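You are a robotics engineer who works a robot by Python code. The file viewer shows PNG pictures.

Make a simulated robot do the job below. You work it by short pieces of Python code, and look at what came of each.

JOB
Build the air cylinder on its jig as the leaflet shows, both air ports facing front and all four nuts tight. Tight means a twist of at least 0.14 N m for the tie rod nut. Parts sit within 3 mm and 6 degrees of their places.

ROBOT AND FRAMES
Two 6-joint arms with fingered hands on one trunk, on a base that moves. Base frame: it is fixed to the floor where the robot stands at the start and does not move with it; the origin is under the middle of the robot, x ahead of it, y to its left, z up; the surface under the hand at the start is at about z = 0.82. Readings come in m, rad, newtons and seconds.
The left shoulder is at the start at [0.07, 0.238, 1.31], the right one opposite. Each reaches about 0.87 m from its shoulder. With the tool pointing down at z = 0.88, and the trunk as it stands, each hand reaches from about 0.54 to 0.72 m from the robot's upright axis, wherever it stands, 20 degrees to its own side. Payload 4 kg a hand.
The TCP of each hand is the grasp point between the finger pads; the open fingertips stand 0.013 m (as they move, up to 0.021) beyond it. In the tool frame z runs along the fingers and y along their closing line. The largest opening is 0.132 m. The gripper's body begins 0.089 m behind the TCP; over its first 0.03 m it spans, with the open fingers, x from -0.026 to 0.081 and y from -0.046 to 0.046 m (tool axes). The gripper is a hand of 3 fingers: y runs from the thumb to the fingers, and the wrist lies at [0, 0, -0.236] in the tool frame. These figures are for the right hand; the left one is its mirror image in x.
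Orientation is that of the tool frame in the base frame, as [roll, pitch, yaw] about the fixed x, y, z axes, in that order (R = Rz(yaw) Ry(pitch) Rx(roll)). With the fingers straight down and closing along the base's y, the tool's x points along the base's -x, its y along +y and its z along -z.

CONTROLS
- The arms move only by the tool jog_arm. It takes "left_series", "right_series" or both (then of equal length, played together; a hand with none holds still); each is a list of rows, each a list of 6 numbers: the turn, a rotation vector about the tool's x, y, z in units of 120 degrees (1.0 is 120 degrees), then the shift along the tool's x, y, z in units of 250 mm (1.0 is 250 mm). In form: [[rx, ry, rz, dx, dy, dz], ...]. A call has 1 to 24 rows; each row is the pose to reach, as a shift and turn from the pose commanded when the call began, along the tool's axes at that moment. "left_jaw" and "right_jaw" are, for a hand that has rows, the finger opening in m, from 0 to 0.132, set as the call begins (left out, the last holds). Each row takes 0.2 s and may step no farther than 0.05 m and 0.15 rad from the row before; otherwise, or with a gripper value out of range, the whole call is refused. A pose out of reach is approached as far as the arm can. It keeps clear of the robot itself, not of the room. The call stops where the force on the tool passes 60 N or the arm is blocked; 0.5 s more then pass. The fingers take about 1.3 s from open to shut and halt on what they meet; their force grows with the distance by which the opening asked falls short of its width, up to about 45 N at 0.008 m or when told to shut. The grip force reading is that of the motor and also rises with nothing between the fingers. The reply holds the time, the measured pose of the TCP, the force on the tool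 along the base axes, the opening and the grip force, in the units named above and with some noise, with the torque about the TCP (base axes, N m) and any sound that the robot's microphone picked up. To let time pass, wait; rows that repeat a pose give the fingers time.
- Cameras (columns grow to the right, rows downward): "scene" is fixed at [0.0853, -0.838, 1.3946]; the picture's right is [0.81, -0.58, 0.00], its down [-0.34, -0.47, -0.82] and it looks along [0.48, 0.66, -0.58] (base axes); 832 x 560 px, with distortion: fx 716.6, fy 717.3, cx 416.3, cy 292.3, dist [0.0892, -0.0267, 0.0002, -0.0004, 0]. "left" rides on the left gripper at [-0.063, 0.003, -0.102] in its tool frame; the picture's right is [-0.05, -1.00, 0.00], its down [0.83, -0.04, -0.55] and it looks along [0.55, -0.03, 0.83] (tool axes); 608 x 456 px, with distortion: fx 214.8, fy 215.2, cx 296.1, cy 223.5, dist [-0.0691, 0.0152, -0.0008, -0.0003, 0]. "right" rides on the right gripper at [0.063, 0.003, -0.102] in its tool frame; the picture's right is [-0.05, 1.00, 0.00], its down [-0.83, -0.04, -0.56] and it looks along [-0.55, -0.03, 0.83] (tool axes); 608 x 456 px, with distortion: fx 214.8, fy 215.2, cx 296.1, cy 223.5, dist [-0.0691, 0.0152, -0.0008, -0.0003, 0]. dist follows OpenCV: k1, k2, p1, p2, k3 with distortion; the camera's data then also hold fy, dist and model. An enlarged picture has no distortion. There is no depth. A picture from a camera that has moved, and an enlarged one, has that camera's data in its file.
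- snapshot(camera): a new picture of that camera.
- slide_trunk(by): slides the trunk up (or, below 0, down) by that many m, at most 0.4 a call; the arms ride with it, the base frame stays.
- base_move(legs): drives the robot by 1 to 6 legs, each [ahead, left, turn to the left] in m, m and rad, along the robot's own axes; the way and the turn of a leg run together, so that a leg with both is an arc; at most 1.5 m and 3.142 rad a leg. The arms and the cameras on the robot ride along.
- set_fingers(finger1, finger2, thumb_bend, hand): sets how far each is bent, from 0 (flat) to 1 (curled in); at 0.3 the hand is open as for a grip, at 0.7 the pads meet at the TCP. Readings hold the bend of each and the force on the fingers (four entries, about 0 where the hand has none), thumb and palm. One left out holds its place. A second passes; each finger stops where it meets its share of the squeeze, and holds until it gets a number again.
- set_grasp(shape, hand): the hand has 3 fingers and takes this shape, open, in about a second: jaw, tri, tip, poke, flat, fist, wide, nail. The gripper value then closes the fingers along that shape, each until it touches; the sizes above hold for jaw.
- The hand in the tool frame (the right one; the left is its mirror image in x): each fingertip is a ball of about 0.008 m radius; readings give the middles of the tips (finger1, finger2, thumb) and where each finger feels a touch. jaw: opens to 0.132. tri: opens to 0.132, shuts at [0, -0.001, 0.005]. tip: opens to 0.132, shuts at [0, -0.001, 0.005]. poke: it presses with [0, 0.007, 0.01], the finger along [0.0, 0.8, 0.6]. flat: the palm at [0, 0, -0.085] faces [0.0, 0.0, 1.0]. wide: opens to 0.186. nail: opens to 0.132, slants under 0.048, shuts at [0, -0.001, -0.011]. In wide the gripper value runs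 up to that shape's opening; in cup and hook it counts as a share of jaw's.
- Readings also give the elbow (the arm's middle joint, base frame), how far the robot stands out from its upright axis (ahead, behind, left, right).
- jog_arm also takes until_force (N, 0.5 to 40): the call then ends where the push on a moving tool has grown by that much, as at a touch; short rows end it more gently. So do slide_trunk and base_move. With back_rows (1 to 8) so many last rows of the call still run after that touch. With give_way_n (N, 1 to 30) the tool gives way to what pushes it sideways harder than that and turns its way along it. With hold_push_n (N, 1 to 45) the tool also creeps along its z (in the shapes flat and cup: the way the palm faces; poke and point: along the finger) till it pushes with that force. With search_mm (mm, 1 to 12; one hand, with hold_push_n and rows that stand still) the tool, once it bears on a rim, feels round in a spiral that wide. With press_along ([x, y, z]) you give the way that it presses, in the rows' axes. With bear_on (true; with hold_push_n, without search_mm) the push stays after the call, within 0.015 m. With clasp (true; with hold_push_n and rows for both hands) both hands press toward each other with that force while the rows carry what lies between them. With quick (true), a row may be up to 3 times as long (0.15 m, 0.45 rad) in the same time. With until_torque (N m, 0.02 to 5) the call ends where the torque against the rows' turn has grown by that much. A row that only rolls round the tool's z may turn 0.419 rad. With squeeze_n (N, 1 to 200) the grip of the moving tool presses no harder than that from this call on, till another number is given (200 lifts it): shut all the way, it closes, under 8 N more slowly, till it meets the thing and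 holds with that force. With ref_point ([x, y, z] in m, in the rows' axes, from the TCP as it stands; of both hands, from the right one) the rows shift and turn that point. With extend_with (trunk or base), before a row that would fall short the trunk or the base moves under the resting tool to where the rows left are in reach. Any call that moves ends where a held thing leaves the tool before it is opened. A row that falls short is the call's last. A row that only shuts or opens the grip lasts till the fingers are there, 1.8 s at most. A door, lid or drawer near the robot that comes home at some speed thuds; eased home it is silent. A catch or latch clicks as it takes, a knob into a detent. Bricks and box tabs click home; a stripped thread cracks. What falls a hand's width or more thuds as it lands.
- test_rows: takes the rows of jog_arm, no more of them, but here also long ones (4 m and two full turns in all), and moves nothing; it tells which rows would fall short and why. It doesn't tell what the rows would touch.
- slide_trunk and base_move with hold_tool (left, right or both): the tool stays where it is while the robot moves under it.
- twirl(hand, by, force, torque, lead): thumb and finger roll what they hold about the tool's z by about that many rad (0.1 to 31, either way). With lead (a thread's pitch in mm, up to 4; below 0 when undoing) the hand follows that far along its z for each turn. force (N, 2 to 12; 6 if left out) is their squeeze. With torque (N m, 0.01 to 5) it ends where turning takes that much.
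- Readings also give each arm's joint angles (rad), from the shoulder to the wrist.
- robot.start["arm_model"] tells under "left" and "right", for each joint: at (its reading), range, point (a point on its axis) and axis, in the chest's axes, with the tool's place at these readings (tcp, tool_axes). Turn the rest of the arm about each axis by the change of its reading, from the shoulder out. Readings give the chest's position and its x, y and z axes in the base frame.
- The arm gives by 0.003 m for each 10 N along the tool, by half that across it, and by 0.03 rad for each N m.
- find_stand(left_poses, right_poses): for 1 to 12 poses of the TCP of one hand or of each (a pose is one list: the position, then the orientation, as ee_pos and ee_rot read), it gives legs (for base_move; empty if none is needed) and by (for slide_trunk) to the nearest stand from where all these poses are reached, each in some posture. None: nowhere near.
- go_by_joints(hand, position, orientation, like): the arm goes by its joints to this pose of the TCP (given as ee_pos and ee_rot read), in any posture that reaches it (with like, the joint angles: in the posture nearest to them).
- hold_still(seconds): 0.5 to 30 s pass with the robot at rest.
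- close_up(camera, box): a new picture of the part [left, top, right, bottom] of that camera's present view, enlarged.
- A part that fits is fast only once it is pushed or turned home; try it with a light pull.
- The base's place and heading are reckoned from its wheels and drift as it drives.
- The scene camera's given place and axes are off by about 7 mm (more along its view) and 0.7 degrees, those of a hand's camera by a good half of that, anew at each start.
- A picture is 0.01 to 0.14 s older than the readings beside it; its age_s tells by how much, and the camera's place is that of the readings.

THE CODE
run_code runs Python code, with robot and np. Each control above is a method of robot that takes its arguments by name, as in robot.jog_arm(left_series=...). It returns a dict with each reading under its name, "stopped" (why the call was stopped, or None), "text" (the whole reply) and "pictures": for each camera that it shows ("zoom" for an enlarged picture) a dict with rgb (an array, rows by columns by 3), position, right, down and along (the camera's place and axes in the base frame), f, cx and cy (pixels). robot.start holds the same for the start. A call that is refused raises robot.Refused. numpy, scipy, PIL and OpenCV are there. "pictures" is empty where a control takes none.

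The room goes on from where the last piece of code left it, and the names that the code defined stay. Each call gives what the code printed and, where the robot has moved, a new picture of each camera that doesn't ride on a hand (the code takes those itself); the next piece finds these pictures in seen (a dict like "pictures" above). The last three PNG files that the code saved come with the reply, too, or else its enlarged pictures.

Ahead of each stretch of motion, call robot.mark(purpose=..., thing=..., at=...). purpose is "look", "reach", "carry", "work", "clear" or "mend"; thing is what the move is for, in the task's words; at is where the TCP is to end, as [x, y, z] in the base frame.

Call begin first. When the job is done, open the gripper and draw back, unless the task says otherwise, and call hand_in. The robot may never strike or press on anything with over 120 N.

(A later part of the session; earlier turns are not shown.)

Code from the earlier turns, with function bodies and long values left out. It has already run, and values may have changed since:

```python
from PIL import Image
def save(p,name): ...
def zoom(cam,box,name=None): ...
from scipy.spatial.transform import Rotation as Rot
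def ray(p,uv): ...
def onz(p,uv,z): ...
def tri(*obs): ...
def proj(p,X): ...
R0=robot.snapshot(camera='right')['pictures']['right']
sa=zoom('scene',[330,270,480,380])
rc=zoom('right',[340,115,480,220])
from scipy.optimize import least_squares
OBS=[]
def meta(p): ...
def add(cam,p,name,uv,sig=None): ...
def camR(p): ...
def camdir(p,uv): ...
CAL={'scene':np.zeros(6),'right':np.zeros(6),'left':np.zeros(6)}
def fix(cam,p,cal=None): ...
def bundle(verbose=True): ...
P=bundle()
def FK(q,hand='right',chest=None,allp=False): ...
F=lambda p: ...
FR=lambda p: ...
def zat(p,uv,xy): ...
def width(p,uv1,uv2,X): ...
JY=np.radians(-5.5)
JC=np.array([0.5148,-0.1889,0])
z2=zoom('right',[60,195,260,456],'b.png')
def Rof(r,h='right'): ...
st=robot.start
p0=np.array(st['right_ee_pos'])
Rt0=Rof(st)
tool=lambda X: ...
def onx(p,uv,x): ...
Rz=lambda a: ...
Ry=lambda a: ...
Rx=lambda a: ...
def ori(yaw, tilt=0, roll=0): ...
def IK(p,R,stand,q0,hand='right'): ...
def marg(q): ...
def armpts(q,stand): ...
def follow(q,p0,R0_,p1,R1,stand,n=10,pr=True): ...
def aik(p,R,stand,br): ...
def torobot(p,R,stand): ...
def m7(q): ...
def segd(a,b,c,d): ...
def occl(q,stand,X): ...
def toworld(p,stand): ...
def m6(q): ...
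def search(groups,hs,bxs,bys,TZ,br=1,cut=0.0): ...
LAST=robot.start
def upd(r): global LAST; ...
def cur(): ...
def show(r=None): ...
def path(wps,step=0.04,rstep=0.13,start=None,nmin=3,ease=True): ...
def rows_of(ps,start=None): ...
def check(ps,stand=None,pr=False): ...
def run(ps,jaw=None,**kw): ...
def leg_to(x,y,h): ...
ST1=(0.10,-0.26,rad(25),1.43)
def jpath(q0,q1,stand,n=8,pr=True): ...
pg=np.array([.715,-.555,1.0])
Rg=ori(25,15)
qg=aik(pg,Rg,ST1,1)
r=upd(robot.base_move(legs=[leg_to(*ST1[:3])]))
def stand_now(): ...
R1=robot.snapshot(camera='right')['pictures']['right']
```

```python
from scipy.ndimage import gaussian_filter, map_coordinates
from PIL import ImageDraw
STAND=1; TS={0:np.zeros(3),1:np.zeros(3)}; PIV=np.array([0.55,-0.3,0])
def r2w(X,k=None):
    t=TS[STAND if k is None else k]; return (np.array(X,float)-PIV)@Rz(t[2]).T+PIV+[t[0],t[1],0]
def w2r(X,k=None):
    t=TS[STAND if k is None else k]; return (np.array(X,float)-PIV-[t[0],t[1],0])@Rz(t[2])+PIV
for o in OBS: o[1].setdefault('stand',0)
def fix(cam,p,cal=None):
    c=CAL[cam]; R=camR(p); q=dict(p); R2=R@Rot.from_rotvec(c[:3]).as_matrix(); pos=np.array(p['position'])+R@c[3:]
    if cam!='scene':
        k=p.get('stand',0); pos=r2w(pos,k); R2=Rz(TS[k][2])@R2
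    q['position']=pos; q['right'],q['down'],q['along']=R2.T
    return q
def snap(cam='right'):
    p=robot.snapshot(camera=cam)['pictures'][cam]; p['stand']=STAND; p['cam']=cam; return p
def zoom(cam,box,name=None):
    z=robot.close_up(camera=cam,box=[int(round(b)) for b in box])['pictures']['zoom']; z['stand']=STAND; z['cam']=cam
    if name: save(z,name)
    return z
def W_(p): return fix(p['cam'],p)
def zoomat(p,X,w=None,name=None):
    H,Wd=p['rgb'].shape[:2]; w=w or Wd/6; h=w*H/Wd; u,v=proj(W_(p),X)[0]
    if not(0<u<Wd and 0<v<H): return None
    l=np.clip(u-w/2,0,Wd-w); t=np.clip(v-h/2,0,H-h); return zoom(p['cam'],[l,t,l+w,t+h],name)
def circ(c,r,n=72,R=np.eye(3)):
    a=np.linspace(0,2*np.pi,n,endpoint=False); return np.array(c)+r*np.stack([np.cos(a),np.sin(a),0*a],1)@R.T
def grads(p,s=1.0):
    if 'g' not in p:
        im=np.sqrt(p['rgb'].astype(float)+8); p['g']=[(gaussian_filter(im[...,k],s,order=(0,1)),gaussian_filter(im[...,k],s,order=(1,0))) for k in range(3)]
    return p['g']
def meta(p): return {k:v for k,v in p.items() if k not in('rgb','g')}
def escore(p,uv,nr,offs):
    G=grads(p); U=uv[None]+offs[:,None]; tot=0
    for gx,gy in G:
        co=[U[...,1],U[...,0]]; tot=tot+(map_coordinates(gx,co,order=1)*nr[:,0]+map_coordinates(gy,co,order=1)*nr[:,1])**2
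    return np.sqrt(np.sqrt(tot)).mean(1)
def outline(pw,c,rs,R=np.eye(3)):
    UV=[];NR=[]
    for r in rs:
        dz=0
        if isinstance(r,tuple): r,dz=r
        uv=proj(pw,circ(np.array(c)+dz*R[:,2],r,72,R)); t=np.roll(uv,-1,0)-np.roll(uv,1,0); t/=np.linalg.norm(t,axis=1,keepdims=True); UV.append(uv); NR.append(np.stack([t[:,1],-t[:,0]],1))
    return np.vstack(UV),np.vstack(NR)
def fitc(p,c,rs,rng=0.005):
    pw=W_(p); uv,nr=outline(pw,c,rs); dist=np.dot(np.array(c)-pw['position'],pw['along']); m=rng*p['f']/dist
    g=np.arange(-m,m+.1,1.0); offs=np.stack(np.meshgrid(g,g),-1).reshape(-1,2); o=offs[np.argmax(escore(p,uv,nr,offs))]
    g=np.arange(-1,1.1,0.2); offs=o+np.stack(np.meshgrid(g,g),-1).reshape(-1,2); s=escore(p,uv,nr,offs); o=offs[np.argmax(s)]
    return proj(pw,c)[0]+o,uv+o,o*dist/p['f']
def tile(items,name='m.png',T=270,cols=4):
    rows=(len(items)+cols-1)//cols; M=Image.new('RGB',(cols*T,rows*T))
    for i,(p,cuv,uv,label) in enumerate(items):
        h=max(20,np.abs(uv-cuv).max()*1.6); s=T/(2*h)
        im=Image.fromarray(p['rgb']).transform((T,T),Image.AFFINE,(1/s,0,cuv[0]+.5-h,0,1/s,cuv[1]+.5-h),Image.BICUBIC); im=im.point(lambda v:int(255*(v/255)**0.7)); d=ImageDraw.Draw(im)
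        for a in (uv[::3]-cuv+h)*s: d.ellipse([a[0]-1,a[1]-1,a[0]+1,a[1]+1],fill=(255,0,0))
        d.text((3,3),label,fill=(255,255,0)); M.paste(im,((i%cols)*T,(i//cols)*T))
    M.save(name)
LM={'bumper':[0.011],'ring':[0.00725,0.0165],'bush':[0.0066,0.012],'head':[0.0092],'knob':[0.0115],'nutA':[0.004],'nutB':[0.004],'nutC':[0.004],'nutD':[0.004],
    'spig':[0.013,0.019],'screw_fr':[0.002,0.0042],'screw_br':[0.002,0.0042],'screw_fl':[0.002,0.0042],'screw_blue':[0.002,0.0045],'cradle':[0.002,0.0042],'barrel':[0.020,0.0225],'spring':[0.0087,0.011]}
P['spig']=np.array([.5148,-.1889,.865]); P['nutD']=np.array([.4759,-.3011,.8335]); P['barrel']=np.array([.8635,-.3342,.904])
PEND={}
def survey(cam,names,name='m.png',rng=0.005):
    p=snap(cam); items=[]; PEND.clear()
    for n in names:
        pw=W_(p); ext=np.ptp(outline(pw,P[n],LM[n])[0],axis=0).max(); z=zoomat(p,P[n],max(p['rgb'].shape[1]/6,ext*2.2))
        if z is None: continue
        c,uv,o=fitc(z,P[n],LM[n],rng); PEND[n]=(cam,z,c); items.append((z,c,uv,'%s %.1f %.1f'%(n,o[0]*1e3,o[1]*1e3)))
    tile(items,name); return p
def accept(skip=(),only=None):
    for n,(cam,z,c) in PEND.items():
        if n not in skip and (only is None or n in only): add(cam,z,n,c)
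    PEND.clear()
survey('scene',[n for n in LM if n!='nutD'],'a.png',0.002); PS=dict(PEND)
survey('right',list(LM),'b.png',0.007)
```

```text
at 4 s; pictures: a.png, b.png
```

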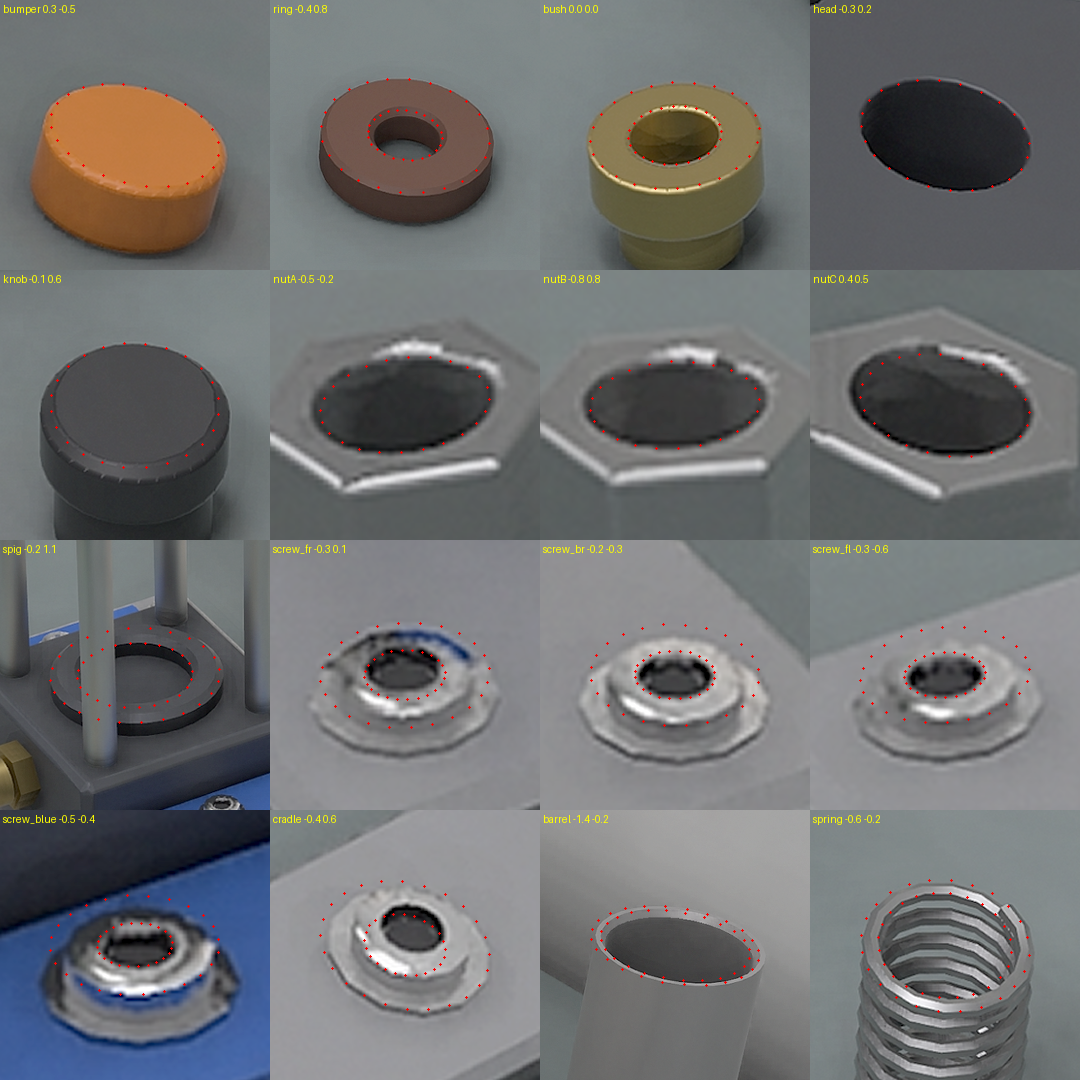

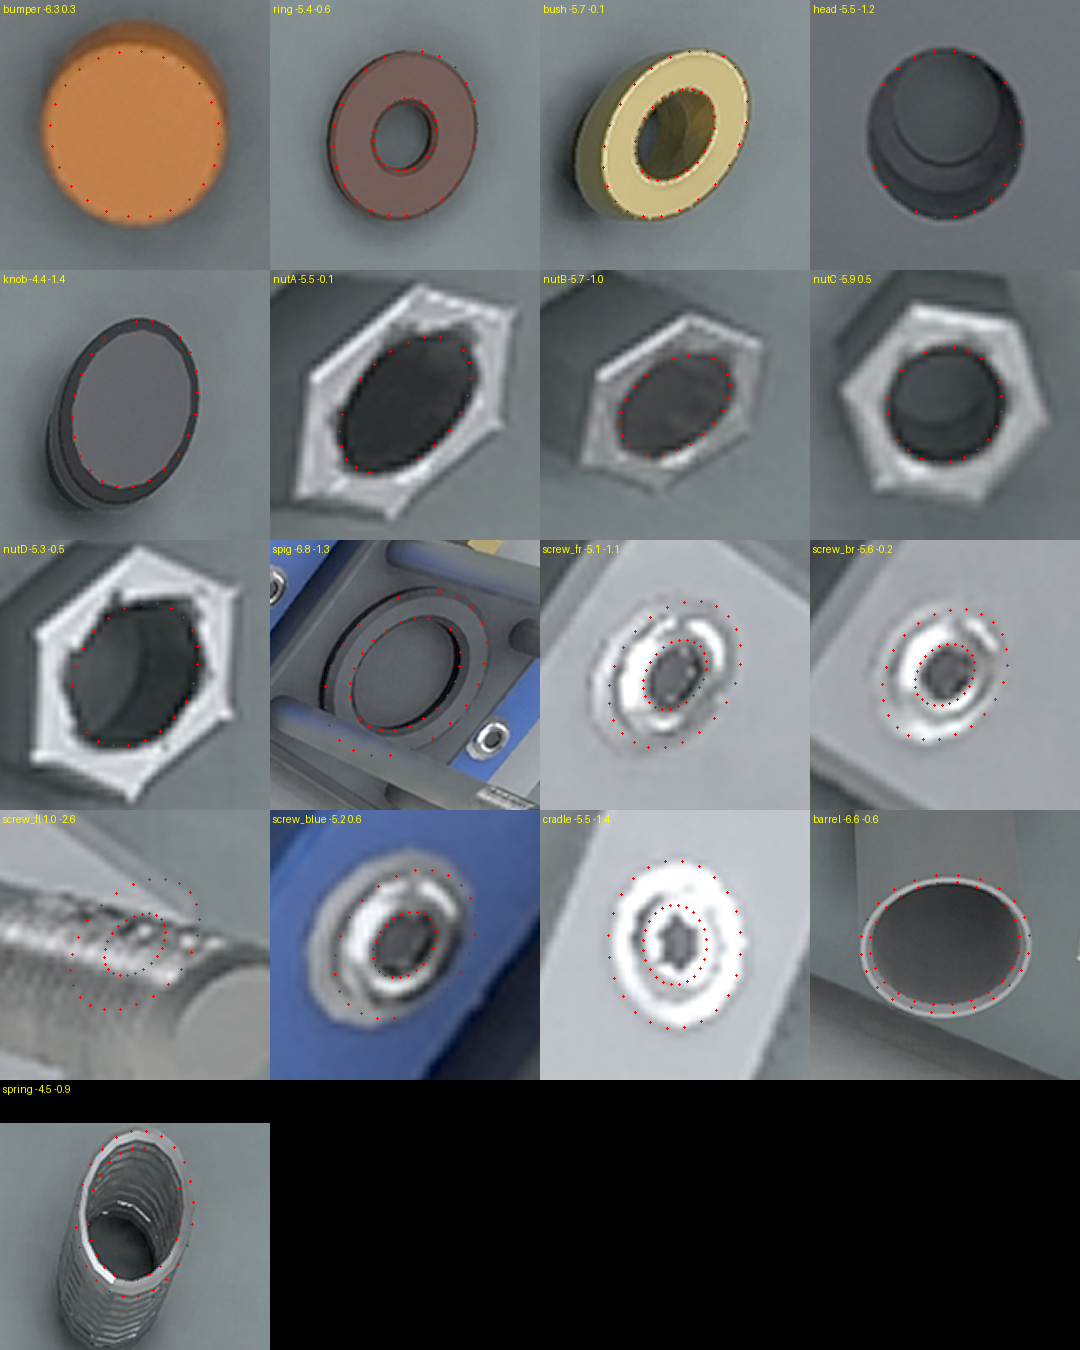

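```python
accept(skip=('screw_fl','spig','spring'))
PEND.update(PS); good=[n for n in PS if n not in('spig','cradle','ring','knob','spring')]
OBS[:]=[o for o in OBS if not(o[0]=='scene' and o[3] in good)]; accept(only=good)
SAMEZ=[['screw_fr','screw_br','screw_fl'],['nutA','nutB','nutC','nutD']]
def bundle(verbose=1):
    names=sorted({o[3] for o in OBS if sum(1 for q in OBS if q[3]==o[3])>1})
    obs=[o for o in OBS if o[3] in names]
    X0=np.array([P[n] if n in P else tri(*[(fix(o[0],o[1]),o[2]) for o in obs if o[3]==n])[0] for n in names])
    cams=['scene','right','left']; ns=max(TS)
    D=np.array([camdir(o[1],o[2]) for o in obs]); Rs=np.array([camR(o[1]) for o in obs]); Ps=np.array([o[1]['position'] for o in obs])
    ci=np.array([cams.index(o[0]) for o in obs]); pi=np.array([names.index(o[3]) for o in obs]); si=np.array([0 if o[0]=='scene' else o[1].get('stand',0) for o in obs])
    keys=[(o[0],)+tuple(o[1]['position']) for o in obs]; uk=sorted({k for k in keys if k[0]!='scene'}); vi=np.array([uk.index(k)+1 if k in uk else 0 for k in keys]); nv=len(uk)
    dist=np.linalg.norm(X0[pi]-Ps,axis=1)
    sg=np.array([o[4] or (0.0003 if o[0]=='scene' else 0.00015+0.0006*d) for o,d in zip(obs,dist)])
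    pri=np.array([[.012]*3+[.007,.007,.012],[.007]*3+[.004]*3,[.007]*3+[.004]*3])/1.3
    i1=18+3*ns; i2=i1+6*nv
    def res(x,raw=False):
        c=x[:18].reshape(3,6); T=np.vstack([np.zeros(3),x[18:i1].reshape(-1,3)]); V=np.vstack([np.zeros(6),x[i1:i2].reshape(-1,6)]); X=x[i2:].reshape(-1,3)
        cc=c[ci]+V[vi]
        dR=Rot.from_rotvec(cc[:,:3]).as_matrix(); Z=Rot.from_rotvec(T[:,2:3]*[0,0,1.]).as_matrix()[si]
        d=np.einsum('nij,nj->ni',Z,np.einsum('nij,nj->ni',Rs,np.einsum('njk,nk->nj',dR,D))); o=Ps+np.einsum('nij,nj->ni',Rs,cc[:,3:])
        o=np.einsum('nij,nj->ni',Z,o-PIV)+PIV+np.c_[T[si,:2],np.zeros(len(si))]
        v=X[pi]-o; e=v-d*np.sum(v*d,1,keepdims=True)
        if raw: return e
        ex=[(X[names.index(a),2]-X[names.index(g[0]),2])/0.0002 for g in SAMEZ for a in g[1:] if a in names and g[0] in names]
        return np.r_[(e/sg[:,None]).ravel(),(c/pri).ravel(),(T[1:]/0.03).ravel(),(V[1:]/VSIG).ravel(),ex]
    s=least_squares(res,np.r_[np.concatenate([CAL[c] for c in cams]),np.concatenate([TS[k] for k in range(1,ns+1)]),np.zeros(6*nv),X0.ravel()],x_scale=0.01,loss='soft_l1',f_scale=2,max_nfev=30)
    for i,c in enumerate(cams): CAL[c]=s.x[6*i:6*i+6]
    for k in range(1,ns+1): TS[k]=s.x[15+3*k:18+3*k]
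    P.update(zip(names,s.x[i2:].reshape(-1,3))); e=np.linalg.norm(res(s.x,True),axis=1)
    if verbose:
        print(CAL,TS,'view rms',np.sqrt((s.x[i1:i2].reshape(-1,6)**2).mean(0))*1e3)
        for n in names:
            if verbose>1 or n in LM: print(n,P[n],' '.join('%s%.1f'%(o[0][0],x*1000) for o,x in zip(obs,e) if o[3]==n))
VSIG=np.array([.0007]*3+[.0003]*3)
bundle()
qg=aik(pg,Rg,stand_now(),1); print(qg); _=jpath(LAST['right_joint angles'],qg,stand_now(),4)
r=upd(robot.go_by_joints(hand='right',position=pg.tolist(),orientation=Rot.from_matrix(Rg).as_euler('xyz').tolist(),like=qg.tolist())); show()
```

```text
{'scene': array([ 0.0136, -0.0084,  0.0055,  0.0014,  0.0027, -0.0032]), 'right': array([-0.0098, -0.0068, -0.0024,  0.0029, -0.0014, -0.0005]), 'left': array([ 0.0047,  0.0068, -0.0019,  0.002 , -0.0006, -0.0015])} {0: array([0., 0., 0.]), 1: array([-0.0017,  0.0044,  0.0038])} view rms [0.1122 0.1387 0.072  0.0177 0.0152 0.0136]
barrel [ 0.865  -0.3335  0.9065] r0.7 s0.2
bumper [ 0.7449 -0.4804  0.8329] r0.8 r0.3 s0.2
bush [ 0.4191 -0.2382  0.8421] r0.3 l0.4 r0.5 s0.2
cradle [ 0.5044 -0.5356  0.8256] s0.0 r0.1 r0.0
head [ 0.6234 -0.482   0.8462] r0.9 r0.3 s0.2
knob [ 0.4097 -0.4292  0.846 ] s0.2 r0.3 r0.4
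nutA [ 0.4099 -0.0827  0.8335] r0.3 l0.4 r0.3 s0.1
nutB [ 0.566  -0.0337  0.8335] l0.2 r0.2 s0.1
nutC [ 0.6838 -0.4066  0.8335] r0.2 r0.5 s0.2
ring [ 0.5331 -0.4039  0.8314] s0.2 r0.4 r0.0
screw_blue [ 0.5127 -0.2282  0.8529] r0.4 r0.3 s0.2
screw_br [ 0.552  -0.2545  0.8352] r0.5 r0.3 s0.2
screw_fl [ 0.4817 -0.1248  0.8352] r0.4 l0.3 s0.1
screw_fr [ 0.4701 -0.247   0.8352] r0.5 r0.3 s0.1
spring [ 0.3998 -0.511   0.8643] s0.2 r0.4
[-0.2579  1.1898  0.      1.6891 -2.0102  1.0983  1.6929]
[ 0.5927 -0.4937  1.3359] [ 0.0011  0.0001 -1.    ] elbow [ 0.42   -0.7251  1.4413]
[ 0.6506 -0.4761  1.2688] [ 0.0426  0.1195 -0.9919] elbow [ 0.4284 -0.7194  1.4076]
[ 0.6959 -0.4802  1.188 ] [ 0.1058  0.1759 -0.9787] elbow [ 0.4251 -0.7161  1.3717]
[ 0.72   -0.5073  1.0966] [ 0.176   0.1687 -0.9698] elbow [ 0.4101 -0.7152  1.3372]
[ 0.7156 -0.5549  1.002 ] [ 0.2373  0.1097 -0.9652] elbow [ 0.3839 -0.7166  1.3073]
stopped: None | t 6.9 pos [0.7175, -0.5558, 0.9984] rot [ 179.9   14.9 -155. ] F [0.5, 0.1, -0.2] T [-0.01, 0.02, -0.02] open 0.1321 grip 0.0
  tips [[0.012, 0.0736, 0.006], [-0.0131, 0.0739, 0.005], [-0.0008, -0.0746, 0.0043]] bend [0.3, 0.3, 0.3] ff [0.1, 0.0, 0.0, 0.0, 0.1, 0.0] q [-0.276, 1.206, 0.0, 1.693, -2.0, 1.08, 1.7] chest z 1.4301
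at 7 s; pictures: scene
```

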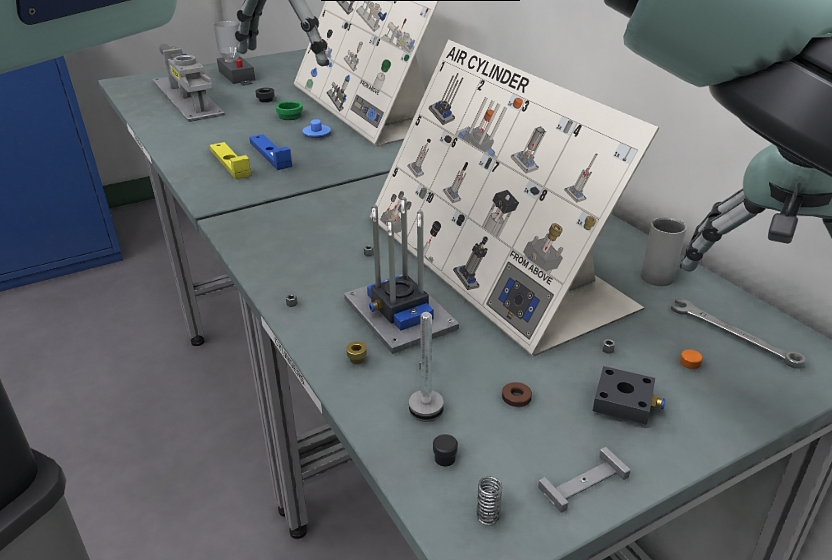

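```python
LM['bumper']=[(0.0117,-0.0007)]
for n in ('screw_fr','screw_br','screw_fl','screw_blue','cradle'): LM[n]=[0.0018,(0.0045,-0.002)]
R2=survey('right',list(LM),'b.png',0.005); save(R2,'a.png')
z=zoom('scene',[670,110,832,290],'c.png')
```

```text
at 7 s; pictures: b.png, a.png, c.png
```

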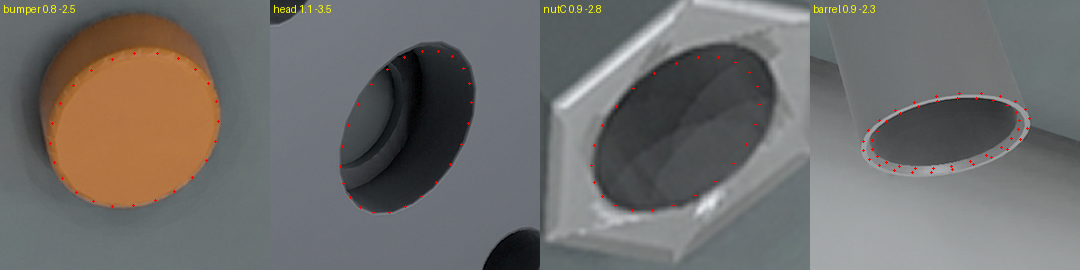

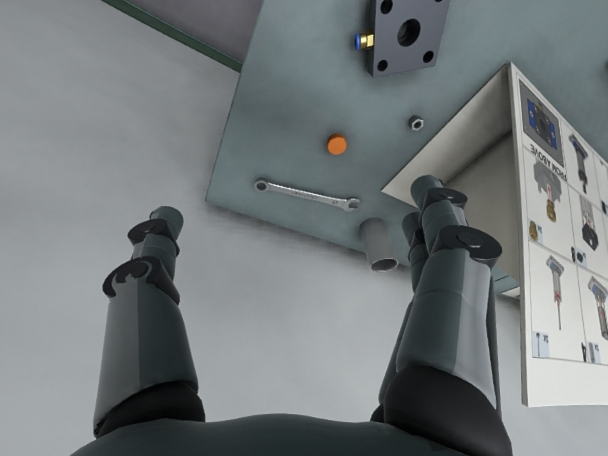

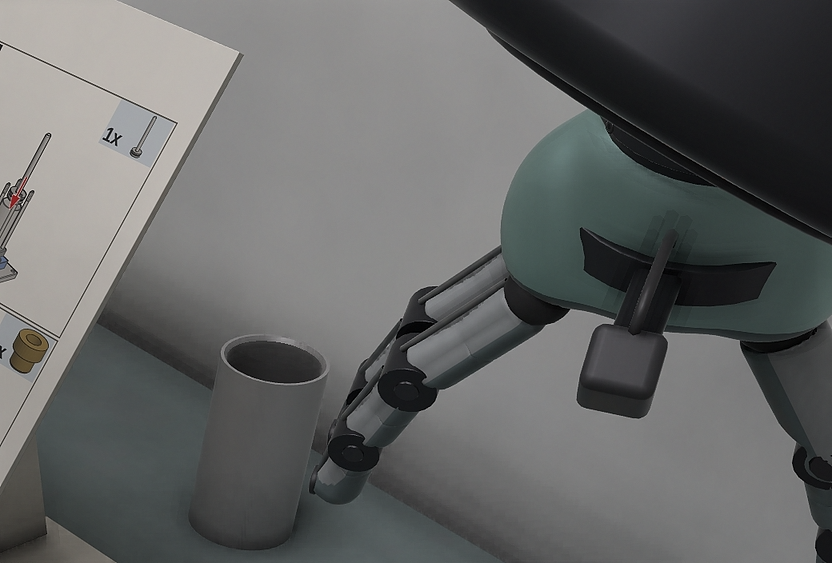

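```python
for n in ('nutA','nutB','nutC','nutD'): LM[n]=[0.0043]
LM['head']=[0.0094]
survey('right',['bumper','head','nutC','barrel'],'b.png',0.005); accept(); bundle()
r=upd(robot.set_grasp(shape='tip',hand='right')); show()
b=w2r(P['bumper']); Rb=ori(45,40,18.4)
ps=path([(np.array([b[0]-0.018,b[1]-0.018,0.885]),Rb)]); print(len(ps),check(ps))
r=run(ps,jaw=0.045); show()
R3=snap(); save(R3,'a.png')
```

```text
{'scene': array([ 0.0123, -0.0092,  0.0079,  0.0017,  0.0036, -0.0022]), 'right': array([-0.0062, -0.0067, -0.0014,  0.0027, -0.0017,  0.0013]), 'left': array([ 0.0056,  0.0065, -0.0004,  0.0016, -0.0017,  0.    ])} {0: array([0., 0., 0.]), 1: array([-0.0008,  0.0046,  0.0034])} view rms [0.3515 0.2035 0.0853 0.0523 0.1016 0.042 ]
barrel [ 0.8645 -0.3337  0.9031] r0.9 s0.3 r0.1
bumper [ 0.744  -0.4806  0.83  ] r1.0 r0.2 s0.1 r0.2
bush [ 0.4184 -0.2381  0.84  ] r0.3 l0.5 r0.4 s0.2
cradle [ 0.5033 -0.5357  0.8235] s0.0 r0.0 r0.1
head [ 0.6222 -0.4823  0.8439] r0.9 r0.3 s0.2 r0.1
knob [ 0.4088 -0.4292  0.8441] s0.3 r0.2 r0.5
nutA [ 0.4094 -0.0823  0.8313] r0.3 l0.4 r0.3 s0.2
nutB [ 0.5655 -0.0338  0.8312] l0.2 r0.2 s0.1
nutC [ 0.6826 -0.407   0.8312] r0.3 r0.7 s0.3 r0.1
ring [ 0.5322 -0.404   0.8291] s0.2 r0.4 r0.0
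screw_blue [ 0.5121 -0.2282  0.8506] r0.4 r0.3 s0.2
screw_br [ 0.5512 -0.2546  0.833 ] r0.5 r0.2 s0.2
screw_fl [ 0.4812 -0.1247  0.8329] r0.4 l0.3 s0.1
screw_fr [ 0.4694 -0.2469  0.833 ] r0.5 r0.3 s0.1
spring [ 0.3989 -0.5111  0.8624] s0.2 r0.4
stopped: None | t 7.8 pos [0.7172, -0.5555, 0.9986] rot [ 180.    15.  -155.1] F [0.0, 0.8, -0.2] T [0.02, -0.01, 0.04] open 0.1321 grip 0.1
  tips [[0.012, 0.0736, 0.006], [-0.0131, 0.0739, 0.005], [-0.0008, -0.0746, 0.0043]] bend [0.3, 0.3, 0.3] ff [0.1, 0.1, 0.0, 0.1, 0.0, 0.1] q [-0.276, 1.208, 0.0, 1.695, -1.998, 1.08, 1.702] chest z 1.4301
6 [0.84, 0.85, 0.87, 0.89, 0.92, 0.93]
stopped: None | t 10.2 pos [0.7225, -0.5044, 0.8871] rot [ 165.2   37.4 -158.3] F [0.0, -0.2, -0.4] T [0.0, -0.02, -0.02] open 0.0438 grip 0.1
  tips [[0.0119, 0.0303, 0.0049], [-0.012, 0.0306, 0.0047], [0.0001, -0.032, 0.0044]] bend [0.57, 0.57, 0.57] ff [0.0, 0.0, 0.1, 0.0, 0.1, 0.0] q [-0.257, 0.81, 0.0, 1.368, -1.716, 0.625, 1.011] chest z 1.4301
at 10 s; pictures: scene, b.png, a.png
```

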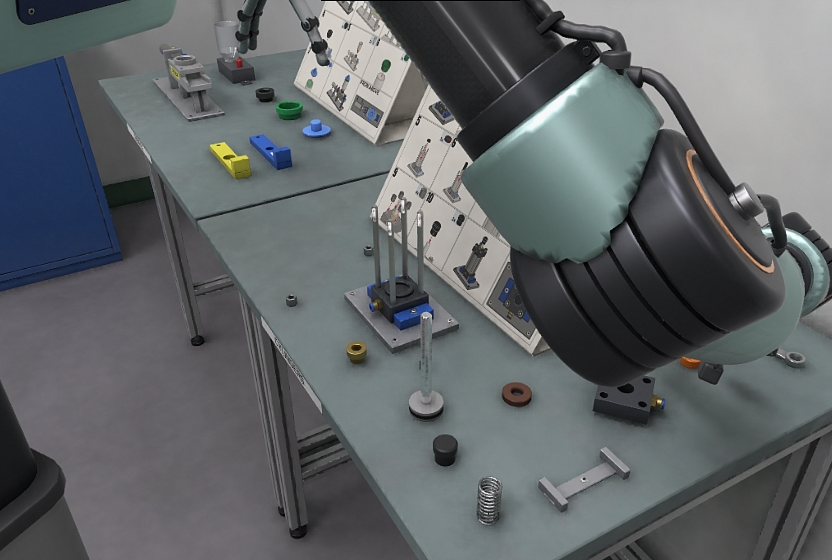

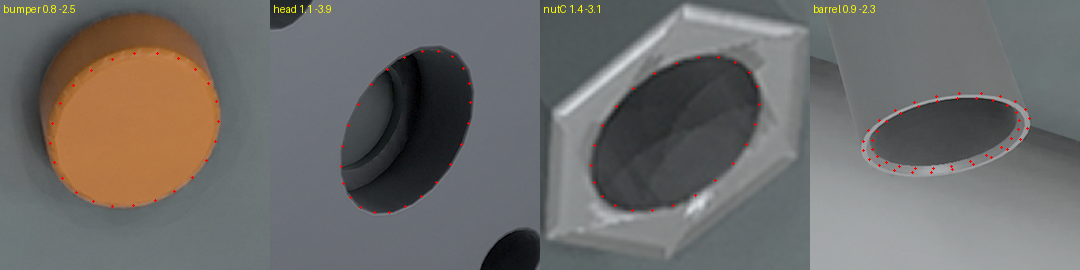

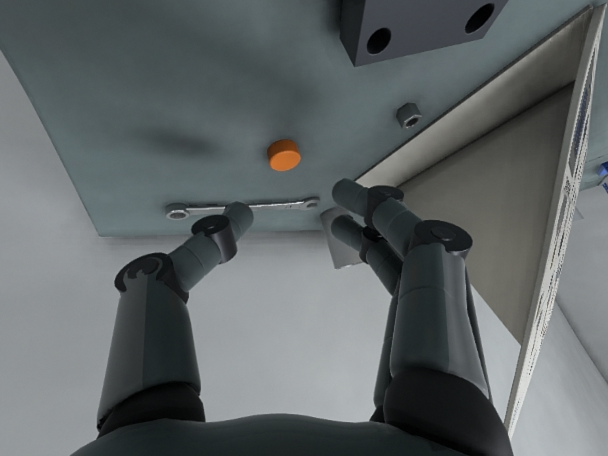

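```python
survey('right',['bumper','nutC'],'b.png',0.004)
zf=zoom('right',[100,160,290,305],'a.png'); zg=zoom('right',[310,150,500,295],'c.png')
```

```text
at 10 s; pictures: b.png, a.png, c.png
```

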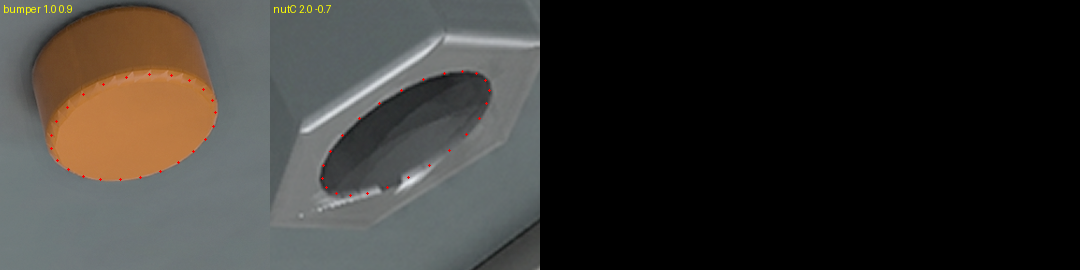

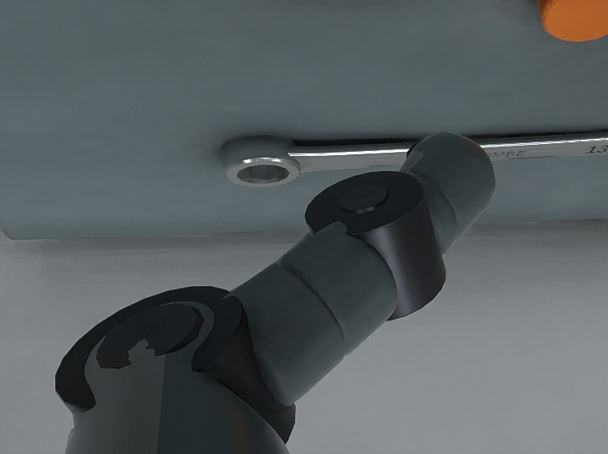

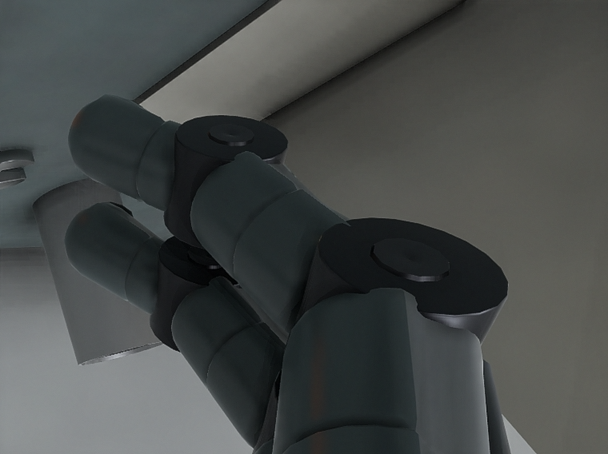

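```python
accept(); bundle()
def toolcam(p):
    # picture with its calibrated pose in the tool frame (from the nominal mount)
    R=np.stack([TR,TD,TA],1); c=CAL['right']; q=dict(p); q['position']=TP+R@c[3:]; q['right'],q['down'],q['along']=(R@Rot.from_rotvec(c[:3]).as_matrix()).T; return q
pc,Rc=cur(); print(Rc.T@(R3['position']-pc),Rc.T@camR(R3)); print(Rt0.T@(R0['position']-p0),Rt0.T@camR(R0))
TP=np.array([0.063,0.003,-0.102]); M=(Rc.T@camR(R3)+Rt0.T@camR(R0))/2; U,_,Vt=np.linalg.svd(M); TR,TD,TA=(U@Vt).T
def onx(p,uv,x):
    o,d=ray(toolcam(p),uv); return o+d*(x-o[0])/d[0]
print('thumb PIP',onx(zf,(150,333),0.0125),'DIP',onx(zf,(365,196),0.011),'tip',onx(zf,(452,175),0.0))
print('f1 PIP',onx(zg,(411,257),0.0245),'DIP',onx(zg,(231,132),0.023),'tip',onx(zg,(115,140),0.012),'f2 tip',onx(zg,(103,241),-0.012))
print(proj(toolcam(zf),LAST['right_fingertips'][2]),proj(toolcam(zg),LAST['right_fingertips'][:2]))
print('DIP disc',onx(zg,(176,133),0.022),onx(zg,(288,147),0.022),'PIP disc',onx(zg,(320,243),0.023),onx(zg,(508,289),0.023))
```

```text
{'scene': array([ 0.0127, -0.0092,  0.0083,  0.0007,  0.0061, -0.0047]), 'right': array([-0.0058, -0.006 , -0.0005,  0.0005, -0.0039,  0.0003]), 'left': array([ 0.0059,  0.0065,  0.0002,  0.0016, -0.0009,  0.001 ])} {0: array([0., 0., 0.]), 1: array([-0.0011,  0.0052,  0.0029])} view rms [0.3476 0.2776 0.1122 0.1278 0.0907 0.0811]
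barrel [ 0.8626 -0.3355  0.9022] r1.0 s0.3 r0.2
bumper [ 0.7416 -0.4826  0.8297] r1.3 r0.3 s0.2 r0.1 r0.3
bush [ 0.4161 -0.2395  0.8391] r0.3 l0.5 r0.3 s0.2
cradle [ 0.5009 -0.5375  0.8225] s0.0 r0.0 r0.1
head [ 0.62   -0.4841  0.8429] r0.9 r0.2 s0.2 r0.1
knob [ 0.4064 -0.4308  0.8432] s0.3 r0.2 r0.5
nutA [ 0.4072 -0.0832  0.8302] r0.2 l0.4 r0.3 s0.2
nutB [ 0.5637 -0.0347  0.8302] l0.3 r0.2 s0.1
nutC [ 0.6803 -0.4087  0.8301] r0.2 r0.8 s0.3 r0.2 r0.4
ring [ 0.53   -0.4057  0.8282] s0.2 r0.4 r0.0
screw_blue [ 0.5099 -0.2296  0.8497] r0.5 r0.3 s0.2
screw_br [ 0.5491 -0.2561  0.8321] r0.5 r0.2 s0.2
screw_fl [ 0.4791 -0.1258  0.832 ] r0.4 l0.3 s0.1
screw_fr [ 0.4672 -0.2483  0.832 ] r0.5 r0.3 s0.1
spring [ 0.3964 -0.5128  0.8615] s0.2 r0.4
[ 0.0639  0.0034 -0.1016] [[-0.0505 -0.8314 -0.5534]
 [ 0.9987 -0.0425 -0.0273]
 [-0.0008 -0.5541  0.8325]]
[ 0.0626  0.0036 -0.1018] [[-0.0535 -0.8304 -0.5546]
 [ 0.9986 -0.0447 -0.0294]
 [-0.0004 -0.5554  0.8316]]
thumb PIP [ 0.0125 -0.0567 -0.0451] DIP [ 0.011  -0.0413 -0.0143] tip [ 0.     -0.0347  0.0092]
f1 PIP [ 0.0245  0.0475 -0.0467] DIP [ 0.023   0.041  -0.0129] tip [0.012  0.0287 0.0083] f2 tip [-0.012   0.0283  0.0096]
[[459.8474 186.9175]] [[127.388  148.2995]
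 [118.5234 254.2343]]
DIP disc [ 0.022   0.0337 -0.0103] [ 0.022   0.048  -0.0166] PIP disc [ 0.023   0.041  -0.0416] [ 0.023   0.0552 -0.0505]
at 10 s; pictures: none, as the robot has not moved
```

```python
def fittip(z,tipc,dirv,r=0.008,rng=0.004):
    pw=toolcam(z); v=np.array(tipc)-pw['position']; d=np.linalg.norm(v); v/=d
    a=np.array(dirv,float); a-=v*(a@v); a/=np.linalg.norm(a); b=np.cross(v,a); t=np.linspace(-1.2,1.5,40)*(1)
    t=np.linspace(-1.3,1.3,40)
    pts_=np.array(tipc)+r*(np.cos(t)[:,None]*a+np.sin(t)[:,None]*b)
    uv=proj(pw,pts_); tt=np.gradient(uv,axis=0); tt/=np.linalg.norm(tt,axis=1,keepdims=True); nr=np.stack([tt[:,1],-tt[:,0]],1)
    m=rng*z['f']/d; g=np.arange(-m,m,0.5); offs=np.stack(np.meshgrid(g,g),-1).reshape(-1,2); o=offs[np.argmax(escore(z,uv,nr,offs))]
    return proj(pw,tipc)[0]+o,uv+o,o*d/z['f']
tips=LAST['right_fingertips']; items=[]; TIPOBS=[]
z2['cam']='right'
for z,c,dv in [(zf,tips[2],(0,.5,.87)),(zg,tips[0],(0,-.5,.87)),(zg,tips[1],(0,-.5,.87)),(z2,st['right_fingertips'][2],(0,-.17,1)),(rc,st['right_fingertips'][0],(0,.17,1))]:
    cc,uv,o=fittip(z,c,dv); items.append((z,cc,uv,'%.1f %.1f'%tuple(o*1e3))); TIPOBS.append((meta(z),cc,np.array(c)))
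tile(items,'a.png',cols=3,T=320)
```

```text
at 10 s; pictures: a.png
```

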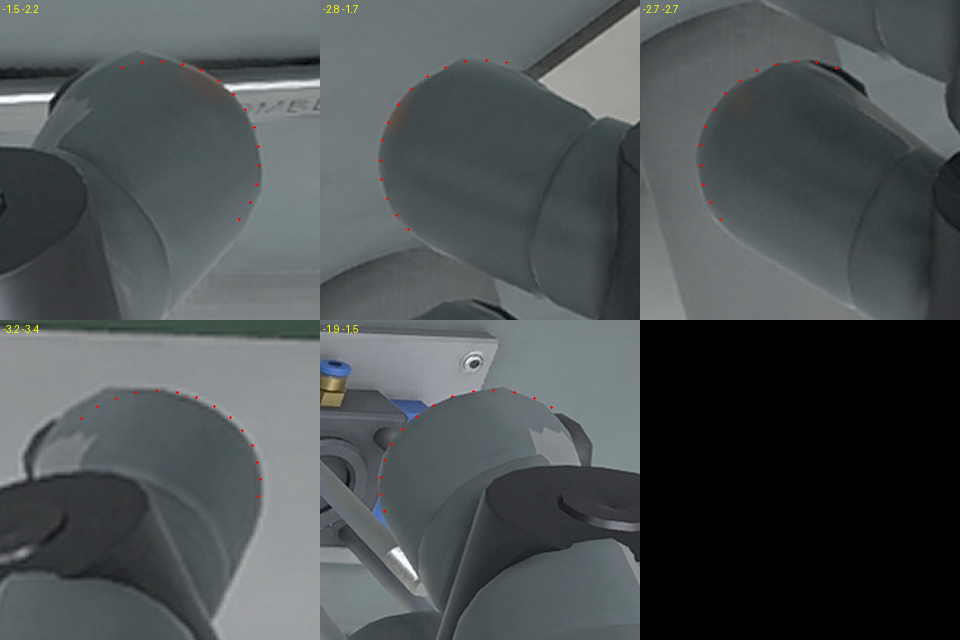

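```python
import inspect
def bundle(verbose=1):
    names=sorted({o[3] for o in OBS if sum(1 for q in OBS if q[3]==o[3])>1})
    obs=[o for o in OBS if o[3] in names]
    X0=np.array([P[n] if n in P else tri(*[(fix(o[0],o[1]),o[2]) for o in obs if o[3]==n])[0] for n in names])
    cams=['scene','right','left']; ns=max(TS)
    D=np.array([camdir(o[1],o[2]) for o in obs]); Rs=np.array([camR(o[1]) for o in obs]); Ps=np.array([o[1]['position'] for o in obs])
    ci=np.array([cams.index(o[0]) for o in obs]); pi=np.array([names.index(o[3]) for o in obs]); si=np.array([0 if o[0]=='scene' else o[1].get('stand',0) for o in obs])
    keys=[(o[0],)+tuple(o[1]['position']) for o in obs]; uk=sorted({k for k in keys if k[0]!='scene'}); vi=np.array([uk.index(k)+1 if k in uk else 0 for k in keys]); nv=len(uk)
    dist=np.linalg.norm(X0[pi]-Ps,axis=1)
    sg=np.array([o[4] or (0.0003 if o[0]=='scene' else 0.00015+0.0006*d) for o,d in zip(obs,dist)])
    pri=np.array([[.012]*3+[.007,.007,.012],[.007]*3+[.004]*3,[.007]*3+[.004]*3])/1.3
    i1=18+3*ns; i2=i1+6*nv
    RM=np.stack([TR,TD,TA],1); TD_=np.array([camdir(a,b) for a,b,c in TIPOBS]); TX=np.array([c for a,b,c in TIPOBS])
    def res(x,raw=False):
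        c=x[:18].reshape(3,6); T=np.vstack([np.zeros(3),x[18:i1].reshape(-1,3)]); V=np.vstack([np.zeros(6),x[i1:i2].reshape(-1,6)]); X=x[i2:].reshape(-1,3)
        cc=c[ci]+V[vi]
        dR=Rot.from_rotvec(cc[:,:3]).as_matrix(); Z=Rot.from_rotvec(T[:,2:3]*[0,0,1.]).as_matrix()[si]
        d=np.einsum('nij,nj->ni',Z,np.einsum('nij,nj->ni',Rs,np.einsum('njk,nk->nj',dR,D))); o=Ps+np.einsum('nij,nj->ni',Rs,cc[:,3:])
        o=np.einsum('nij,nj->ni',Z,o-PIV)+PIV+np.c_[T[si,:2],np.zeros(len(si))]
        v=X[pi]-o; e=v-d*np.sum(v*d,1,keepdims=True)
        dt=TD_@(RM@Rot.from_rotvec(c[1,:3]).as_matrix()).T; vt=TX-(TP+RM@c[1,3:]); et=vt-dt*np.sum(vt*dt,1,keepdims=True)
        if raw: return e,et
        ex=[(X[names.index(a),2]-X[names.index(g[0]),2])/0.0002 for g in SAMEZ for a in g[1:] if a in names and g[0] in names]
        ex+=[(X[names.index(a),2]-zz)/s_ for a,zz,s_ in ZPRI if a in names]
        return np.r_[(e/sg[:,None]).ravel(),(c/pri).ravel(),(T[1:]/0.03).ravel(),(V[1:]/VSIG).ravel(),ex,et.ravel()/0.0007]
    s=least_squares(res,np.r_[np.concatenate([CAL[c] for c in cams]),np.concatenate([TS[k] for k in range(1,ns+1)]),np.zeros(6*nv),X0.ravel()],x_scale=0.01,loss='soft_l1',f_scale=2,max_nfev=25)
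    for i,c in enumerate(cams): CAL[c]=s.x[6*i:6*i+6]
    for k in range(1,ns+1): TS[k]=s.x[15+3*k:18+3*k]
    P.update(zip(names,s.x[i2:].reshape(-1,3))); e,et=res(s.x,True); e=np.linalg.norm(e,axis=1)
    global VIEW
    VIEW=dict(zip(uk,s.x[i1:i2].reshape(-1,6)))
    if verbose:
        print(CAL,TS,'view rms',np.sqrt((s.x[i1:i2].reshape(-1,6)**2).mean(0))*1e3,'tips',np.linalg.norm(et,axis=1)*1e3)
        for n in names:
            if verbose>1 or n in LM: print(n,P[n],' '.join('%s%.1f'%(o[0][0],x*1000) for o,x in zip(obs,e) if o[3]==n))
ZPRI=[('bluec1',0.82,0.003)]
VSIG=np.array([.0015]*3+[.0005]*3)
OBS[:]=[o for o in OBS if not(o[0]=='right' and o[1]['stand']==0 and o[3] in('bumper','head','nutC','spring'))]
bundle(); print(VIEW)
# hand model
def finger_chain(ty,tz=0.005):
    B=np.array([0.034,-0.089]); L1,L2,L3=0.047,0.034,0.0215
    def ch(a,c):
        p1=B+L1*np.array([np.sin(a),np.cos(a)]); p2=p1+L2*np.array([np.sin(a-c),np.cos(a-c)]); p3=p2+L3*np.array([np.sin(a-1.25*c),np.cos(a-1.25*c)]); return B,p1,p2,p3
    s=least_squares(lambda x:ch(*x)[3]-[ty,tz],[0.4,0.7]); return ch(*s.x)
for ty in (0.074,0.031,0.018,0.008): print(ty,finger_chain(ty))
def capsules(t1,t2,tt):
    out=[]
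    for x,sg,ty in ((0.012,1,t1),(-0.012,1,t2),(0,-1,tt)):
        c=[np.array([x,sg*p[0],p[1]]) for p in finger_chain(ty)]
        out+=[(c[0],c[1],0.0115),(c[1],c[2],0.0095),(c[2],c[3],0.0087)]
    return out
def rods(c=None,yaw=None):
    c=JC if c is None else c; yaw=JY if yaw is None else yaw
    return [np.r_[c[:2],0]+Rz(yaw)@[a*.0205,b*.0205,0] for a,b in((-1,1),(-1,-1),(1,1),(1,-1))]
def clearance(p,R,caps,top=0.98):
    out=[]
    for a,b,r in caps: out.append(min(segd(p+R@a,p+R@b,x+[0,0,.86],x+[0,0,top-.003])-r-.004 for x in rods()))
    # palm box
    pm=9
    for x in rods():
        q=(x+np.c_[np.zeros((40,2)),np.linspace(.86,top,40)]-p)@R; d=np.maximum(np.maximum([-.028,-.046,-.2]-q,q-[.028,.046,-.085]),0); pm=min(pm,np.linalg.norm(d,axis=1).min()-.004)
    return np.round(np.r_[out,pm]*1e3,1)
for th,ro in ((40,18.4),(45,18.4),(40,12),(45,12)):
  R=ori(84.5,th,ro)
  for z in (0.874,0.92,0.96):
    print(th,ro,z,clearance(np.r_[JC[:2],z]-R@[0.006,0,0.005],R,capsules(0.0185,0.06,0.0195)))
```

```text
{'scene': array([ 0.0121, -0.0094,  0.0063,  0.0013,  0.003 , -0.003 ]), 'right': array([-0.0059, -0.0061, -0.0031,  0.0027, -0.0018,  0.0002]), 'left': array([ 0.0049,  0.0071, -0.0012,  0.002 , -0.    ,  0.0006])} {0: array([0., 0., 0.]), 1: array([0.0004, 0.0053, 0.003 ])} view rms [0.9319 0.7445 0.2819 0.131  0.1306 0.2464] tips [0.7288 0.5874 0.7697 0.7617 0.8122]
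barrel [ 0.8634 -0.3336  0.9044] r0.8 s0.3 r0.3
bumper [ 0.7434 -0.4805  0.8319] r0.1 s0.4 r0.1 r0.2
bush [ 0.4176 -0.2385  0.8409] r0.2 l0.5 r0.4 s0.2
cradle [ 0.503  -0.5358  0.8246] s0.1 r0.1 r0.1
head [ 0.6219 -0.4821  0.8445] r0.1 s0.0 r0.1
knob [ 0.4083 -0.4294  0.8451] s0.2 r0.2 r0.4
nutA [ 0.4084 -0.0829  0.8322] r0.3 l0.4 r0.2 s0.2
nutB [ 0.5643 -0.0342  0.8321] l0.2 r0.2 s0.1
nutC [ 0.682  -0.4069  0.8321] r0.7 s0.2 r0.2 r0.4
ring [ 0.5317 -0.4041  0.8302] s0.1 r0.3 r0.0
screw_blue [ 0.5113 -0.2284  0.8515] r0.5 r0.3 s0.2
screw_br [ 0.5504 -0.2548  0.834 ] r0.5 r0.2 s0.2
screw_fl [ 0.4802 -0.1251  0.8339] r0.4 l0.3 s0.1
screw_fr [ 0.4686 -0.2472  0.8339] r0.5 r0.3 s0.1
{('left', np.float64(0.7175), np.float64(0.2405), np.float64(1.038)): array([ 0.0003,  0.0005, -0.0001,  0.0001, -0.    ,  0.    ]), ('right', np.float64(0.2938), np.float64(-0.4195), np.float64(1.3153)): array([-0.0011, -0.001 , -0.0003,  0.0001,  0.    , -0.0001]), ('right', np.float64(0.5414), np.float64(-0.5177), np.float64(1.4339)): array([ 0.0017,  0.0006, -0.0001,  0.0001, -0.0003, -0.    ]), ('right', np.float64(0.6278), np.float64(-0.5665), np.float64(0.927)): array([-0.0003, -0.0008,  0.0005, -0.0003,  0.    ,  0.0004]), ('right', np.float64(0.6374), np.float64(-0.5892), np.float64(1.0788)): array([-0.0004,  0.0006,  0.0001,  0.0001,  0.0001, -0.0003])}
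0.074 (array([ 0.034, -0.089]), array([ 0.0561, -0.0475]), array([ 0.0675, -0.0155]), array([0.074, 0.005]))
0.031 (array([ 0.034, -0.089]), array([ 0.0527, -0.0459]), array([ 0.0416, -0.0137]), array([0.031, 0.005]))
0.018 (array([ 0.034, -0.089]), array([ 0.045 , -0.0433]), array([ 0.0304, -0.0126]), array([0.018, 0.005]))
0.008 (array([ 0.034, -0.089]), array([ 0.0371, -0.0421]), array([ 0.0208, -0.0122]), array([0.008, 0.005]))
40 18.4 0.874 [ 8.9  2.5  3.5  1.  19.9 18.8 15.  -0.6 -0.1  0.5]
40 18.4 0.92 [ 8.9  2.5  3.5 12.6 19.9 18.8 15.  -0.6 -0.1 26.9]
40 18.4 0.96 [20.1  2.6  3.5 43.9 27.  19.5 18.3 -0.6 -0.1 57.5]
45 18.4 0.874 [10.   1.5  2.5  5.3 18.7 18.4 16.6 -1.  -0.6  8.7]
45 18.4 0.92 [10.   1.5  2.5 12.1 19.7 18.4 16.6 -1.  -0.6 29.1]
45 18.4 0.96 [19.1  1.6  2.5 42.1 28.3 19.6 18.4 -1.  -0.6 57.4]
40 12 0.874 [10.8  1.   1.6  5.3 22.6 21.8 13.6  1.   1.8  3.3]
40 12 0.92 [10.8  1.   1.6 13.6 22.9 21.8 13.6  1.   1.8 26.9]
40 12 0.96 [19.   1.   1.6 42.1 29.1 21.9 18.6  1.   1.8 57.5]
45 12 0.874 [11.9  0.3  0.8  9.7 21.8 21.8 15.   0.5  1.1 11.3]
45 12 0.92 [11.9  0.3  0.8 14.  22.  21.8 15.   0.5  1.1 29.1]
45 12 0.96 [18.3  0.3  0.8 40.5 30.3 22.  18.4  0.5  1.1 57.4]
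at 10 s; pictures: none, as the robot has not moved
```

```python
def capsules(t1,t2,tt,tz=0.005):
    out=[]
    for x,sg,ty,z_ in ((0.012,1,t1,tz),(-0.012,1,t2,0.005),(0,-1,tt,tz)):
        c=[np.array([x,sg*p[0],p[1]]) for p in finger_chain(ty,z_)]
        out+=[(c[0],c[1],0.0105),(c[1],c[2],0.0088),(c[2],c[3],0.0082)]
    return out
for tz in (0.005,-0.004):
  caps=capsules(0.0187,0.074,0.0195,tz); print('tz',tz,finger_chain(0.019,tz))
  for th in (0,10,20,25,30,35,40,45):
    out=[]
    for z in (0.874,0.884,0.894,0.904):
        best=(-99,)
        for ro in (10,14,18.4,22):
            for da in (-12,-8,-4,0,4,8,12):
                R=ori(84.5+da,th,ro); c=clearance(np.r_[JC[:2],z]-R@[0.006,0,tz],R,caps)
                if c.min()>best[0]: best=(float(c.min()),ro,da,int(c.argmin()))
        out.append(best)
    print(th,out)
```

```text
tz 0.005 (array([ 0.034, -0.089]), array([ 0.0456, -0.0435]), array([ 0.0313, -0.0126]), array([0.019, 0.005]))
0 [(-4.0, 10, 4, 9), (-4.0, 10, 4, 9), (0.0, 10, 4, 9), (4.5, 10, 0, 3)]
10 [(-4.0, 10, -8, 9), (-4.0, 10, -8, 9), (-2.3, 10, 0, 9), (5.0, 10, 0, 6)]
20 [(-4.0, 10, -12, 9), (-4.0, 10, -12, 9), (-1.8, 10, 0, 9), (4.3, 10, 0, 0)]
25 [(-4.0, 10, -12, 9), (-4.0, 10, -12, 9), (-0.6, 10, 0, 9), (3.8, 10, 0, 2)]
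30 [(-4.0, 10, -12, 9), (-4.0, 10, -12, 9), (0.6, 10, -4, 9), (3.0, 10, 0, 1)]
35 [(-1.9, 10, 8, 1), (-1.9, 10, 8, 1), (2.1, 10, 0, 1), (2.1, 10, 0, 1)]
40 [(1.3, 10, 0, 1), (1.3, 10, 0, 1), (1.3, 10, 0, 1), (1.4, 18.4, 4, 1)]
45 [(0.8, 22, 4, 7), (0.8, 22, 4, 7), (0.8, 22, 4, 7), (0.8, 22, 4, 7)]
tz -0.004 (array([ 0.034, -0.089]), array([ 0.054 , -0.0465]), array([ 0.0351, -0.0182]), array([ 0.019, -0.004]))
0 [(-4.0, 10, 4, 9), (-4.0, 10, 4, 9), (-4.0, 10, 0, 3), (1.0, 10, 4, 9)]
10 [(-4.0, 10, -8, 9), (-4.0, 10, -8, 9), (-4.0, 10, -8, 9), (-1.4, 10, 0, 9)]
20 [(-4.0, 10, -12, 9), (-4.0, 10, -12, 9), (-4.0, 10, -12, 9), (-1.4, 10, 0, 9)]
25 [(-4.0, 10, -12, 9), (-4.0, 10, -12, 9), (-4.0, 10, -12, 9), (-0.5, 10, 0, 9)]
30 [(-4.0, 10, -12, 9), (-4.0, 10, -12, 9), (-4.0, 10, -12, 9), (0.6, 10, 0, 3)]
35 [(-4.0, 10, -12, 9), (-4.0, 10, -12, 9), (-4.0, 10, -12, 9), (1.5, 10, -8, 9)]
40 [(0.4, 10, 8, 2), (0.4, 10, 8, 2), (0.4, 10, 8, 2), (3.5, 10, -4, 3)]
45 [(4.0, 14, 0, 3), (4.0, 14, 0, 3), (4.0, 14, 0, 3), (4.0, 14, 0, 3)]
at 10 s; pictures: none, as the robot has not moved
```

```python
def overlay(z,curves,name,gamma=0.75,scale=1):
    im=Image.fromarray(z['rgb']).point(lambda v:int(255*(v/255)**gamma))
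    if scale!=1: im=im.resize((int(im.width*scale),int(im.height*scale)),Image.BICUBIC)
    d=ImageDraw.Draw(im); cols=[(255,0,0),(0,255,0),(0,120,255),(255,255,0),(255,0,255),(0,255,255)]
    for i,c in enumerate(curves):
        for a in (proj(W_(z),c)+.5)*scale-.5: d.ellipse([a[0]-1,a[1]-1,a[0]+1,a[1]+1],fill=cols[i%6])
    im.save(name)
p=snap(); z=zoomat(p,P['bumper']-[0,0,.006]); b=P['bumper']
overlay(z,[circ(b-[0,0,.001],.012,36),circ(b-[0,0,.011],.012,36),circ(b-[0,0,.013],.012,36)],'a.png',scale=1.6)
p=snap('scene'); z=zoomat(p,P['spig']-[0,0,.003],70); s=np.array([.5158,-.1888,.8638])
s=np.r_[(P['screw_fl']+P['screw_br'])[:2]/2,0]; print(s); s=zat(W_(sa:=dict(sa,cam='scene')),(386,86),s); print(s)
overlay(z,[circ(s,.0125,36),circ(s,.019,36),circ(s-[0,0,.005],.0125,36),circ(s-[0,0,.005],.020,36)],'b.png',scale=1.3)
```

```text
[ 0.5153 -0.1899  0.    ]
[ 0.5154 -0.19    0.8646]
at 10 s; pictures: a.png, b.png
```

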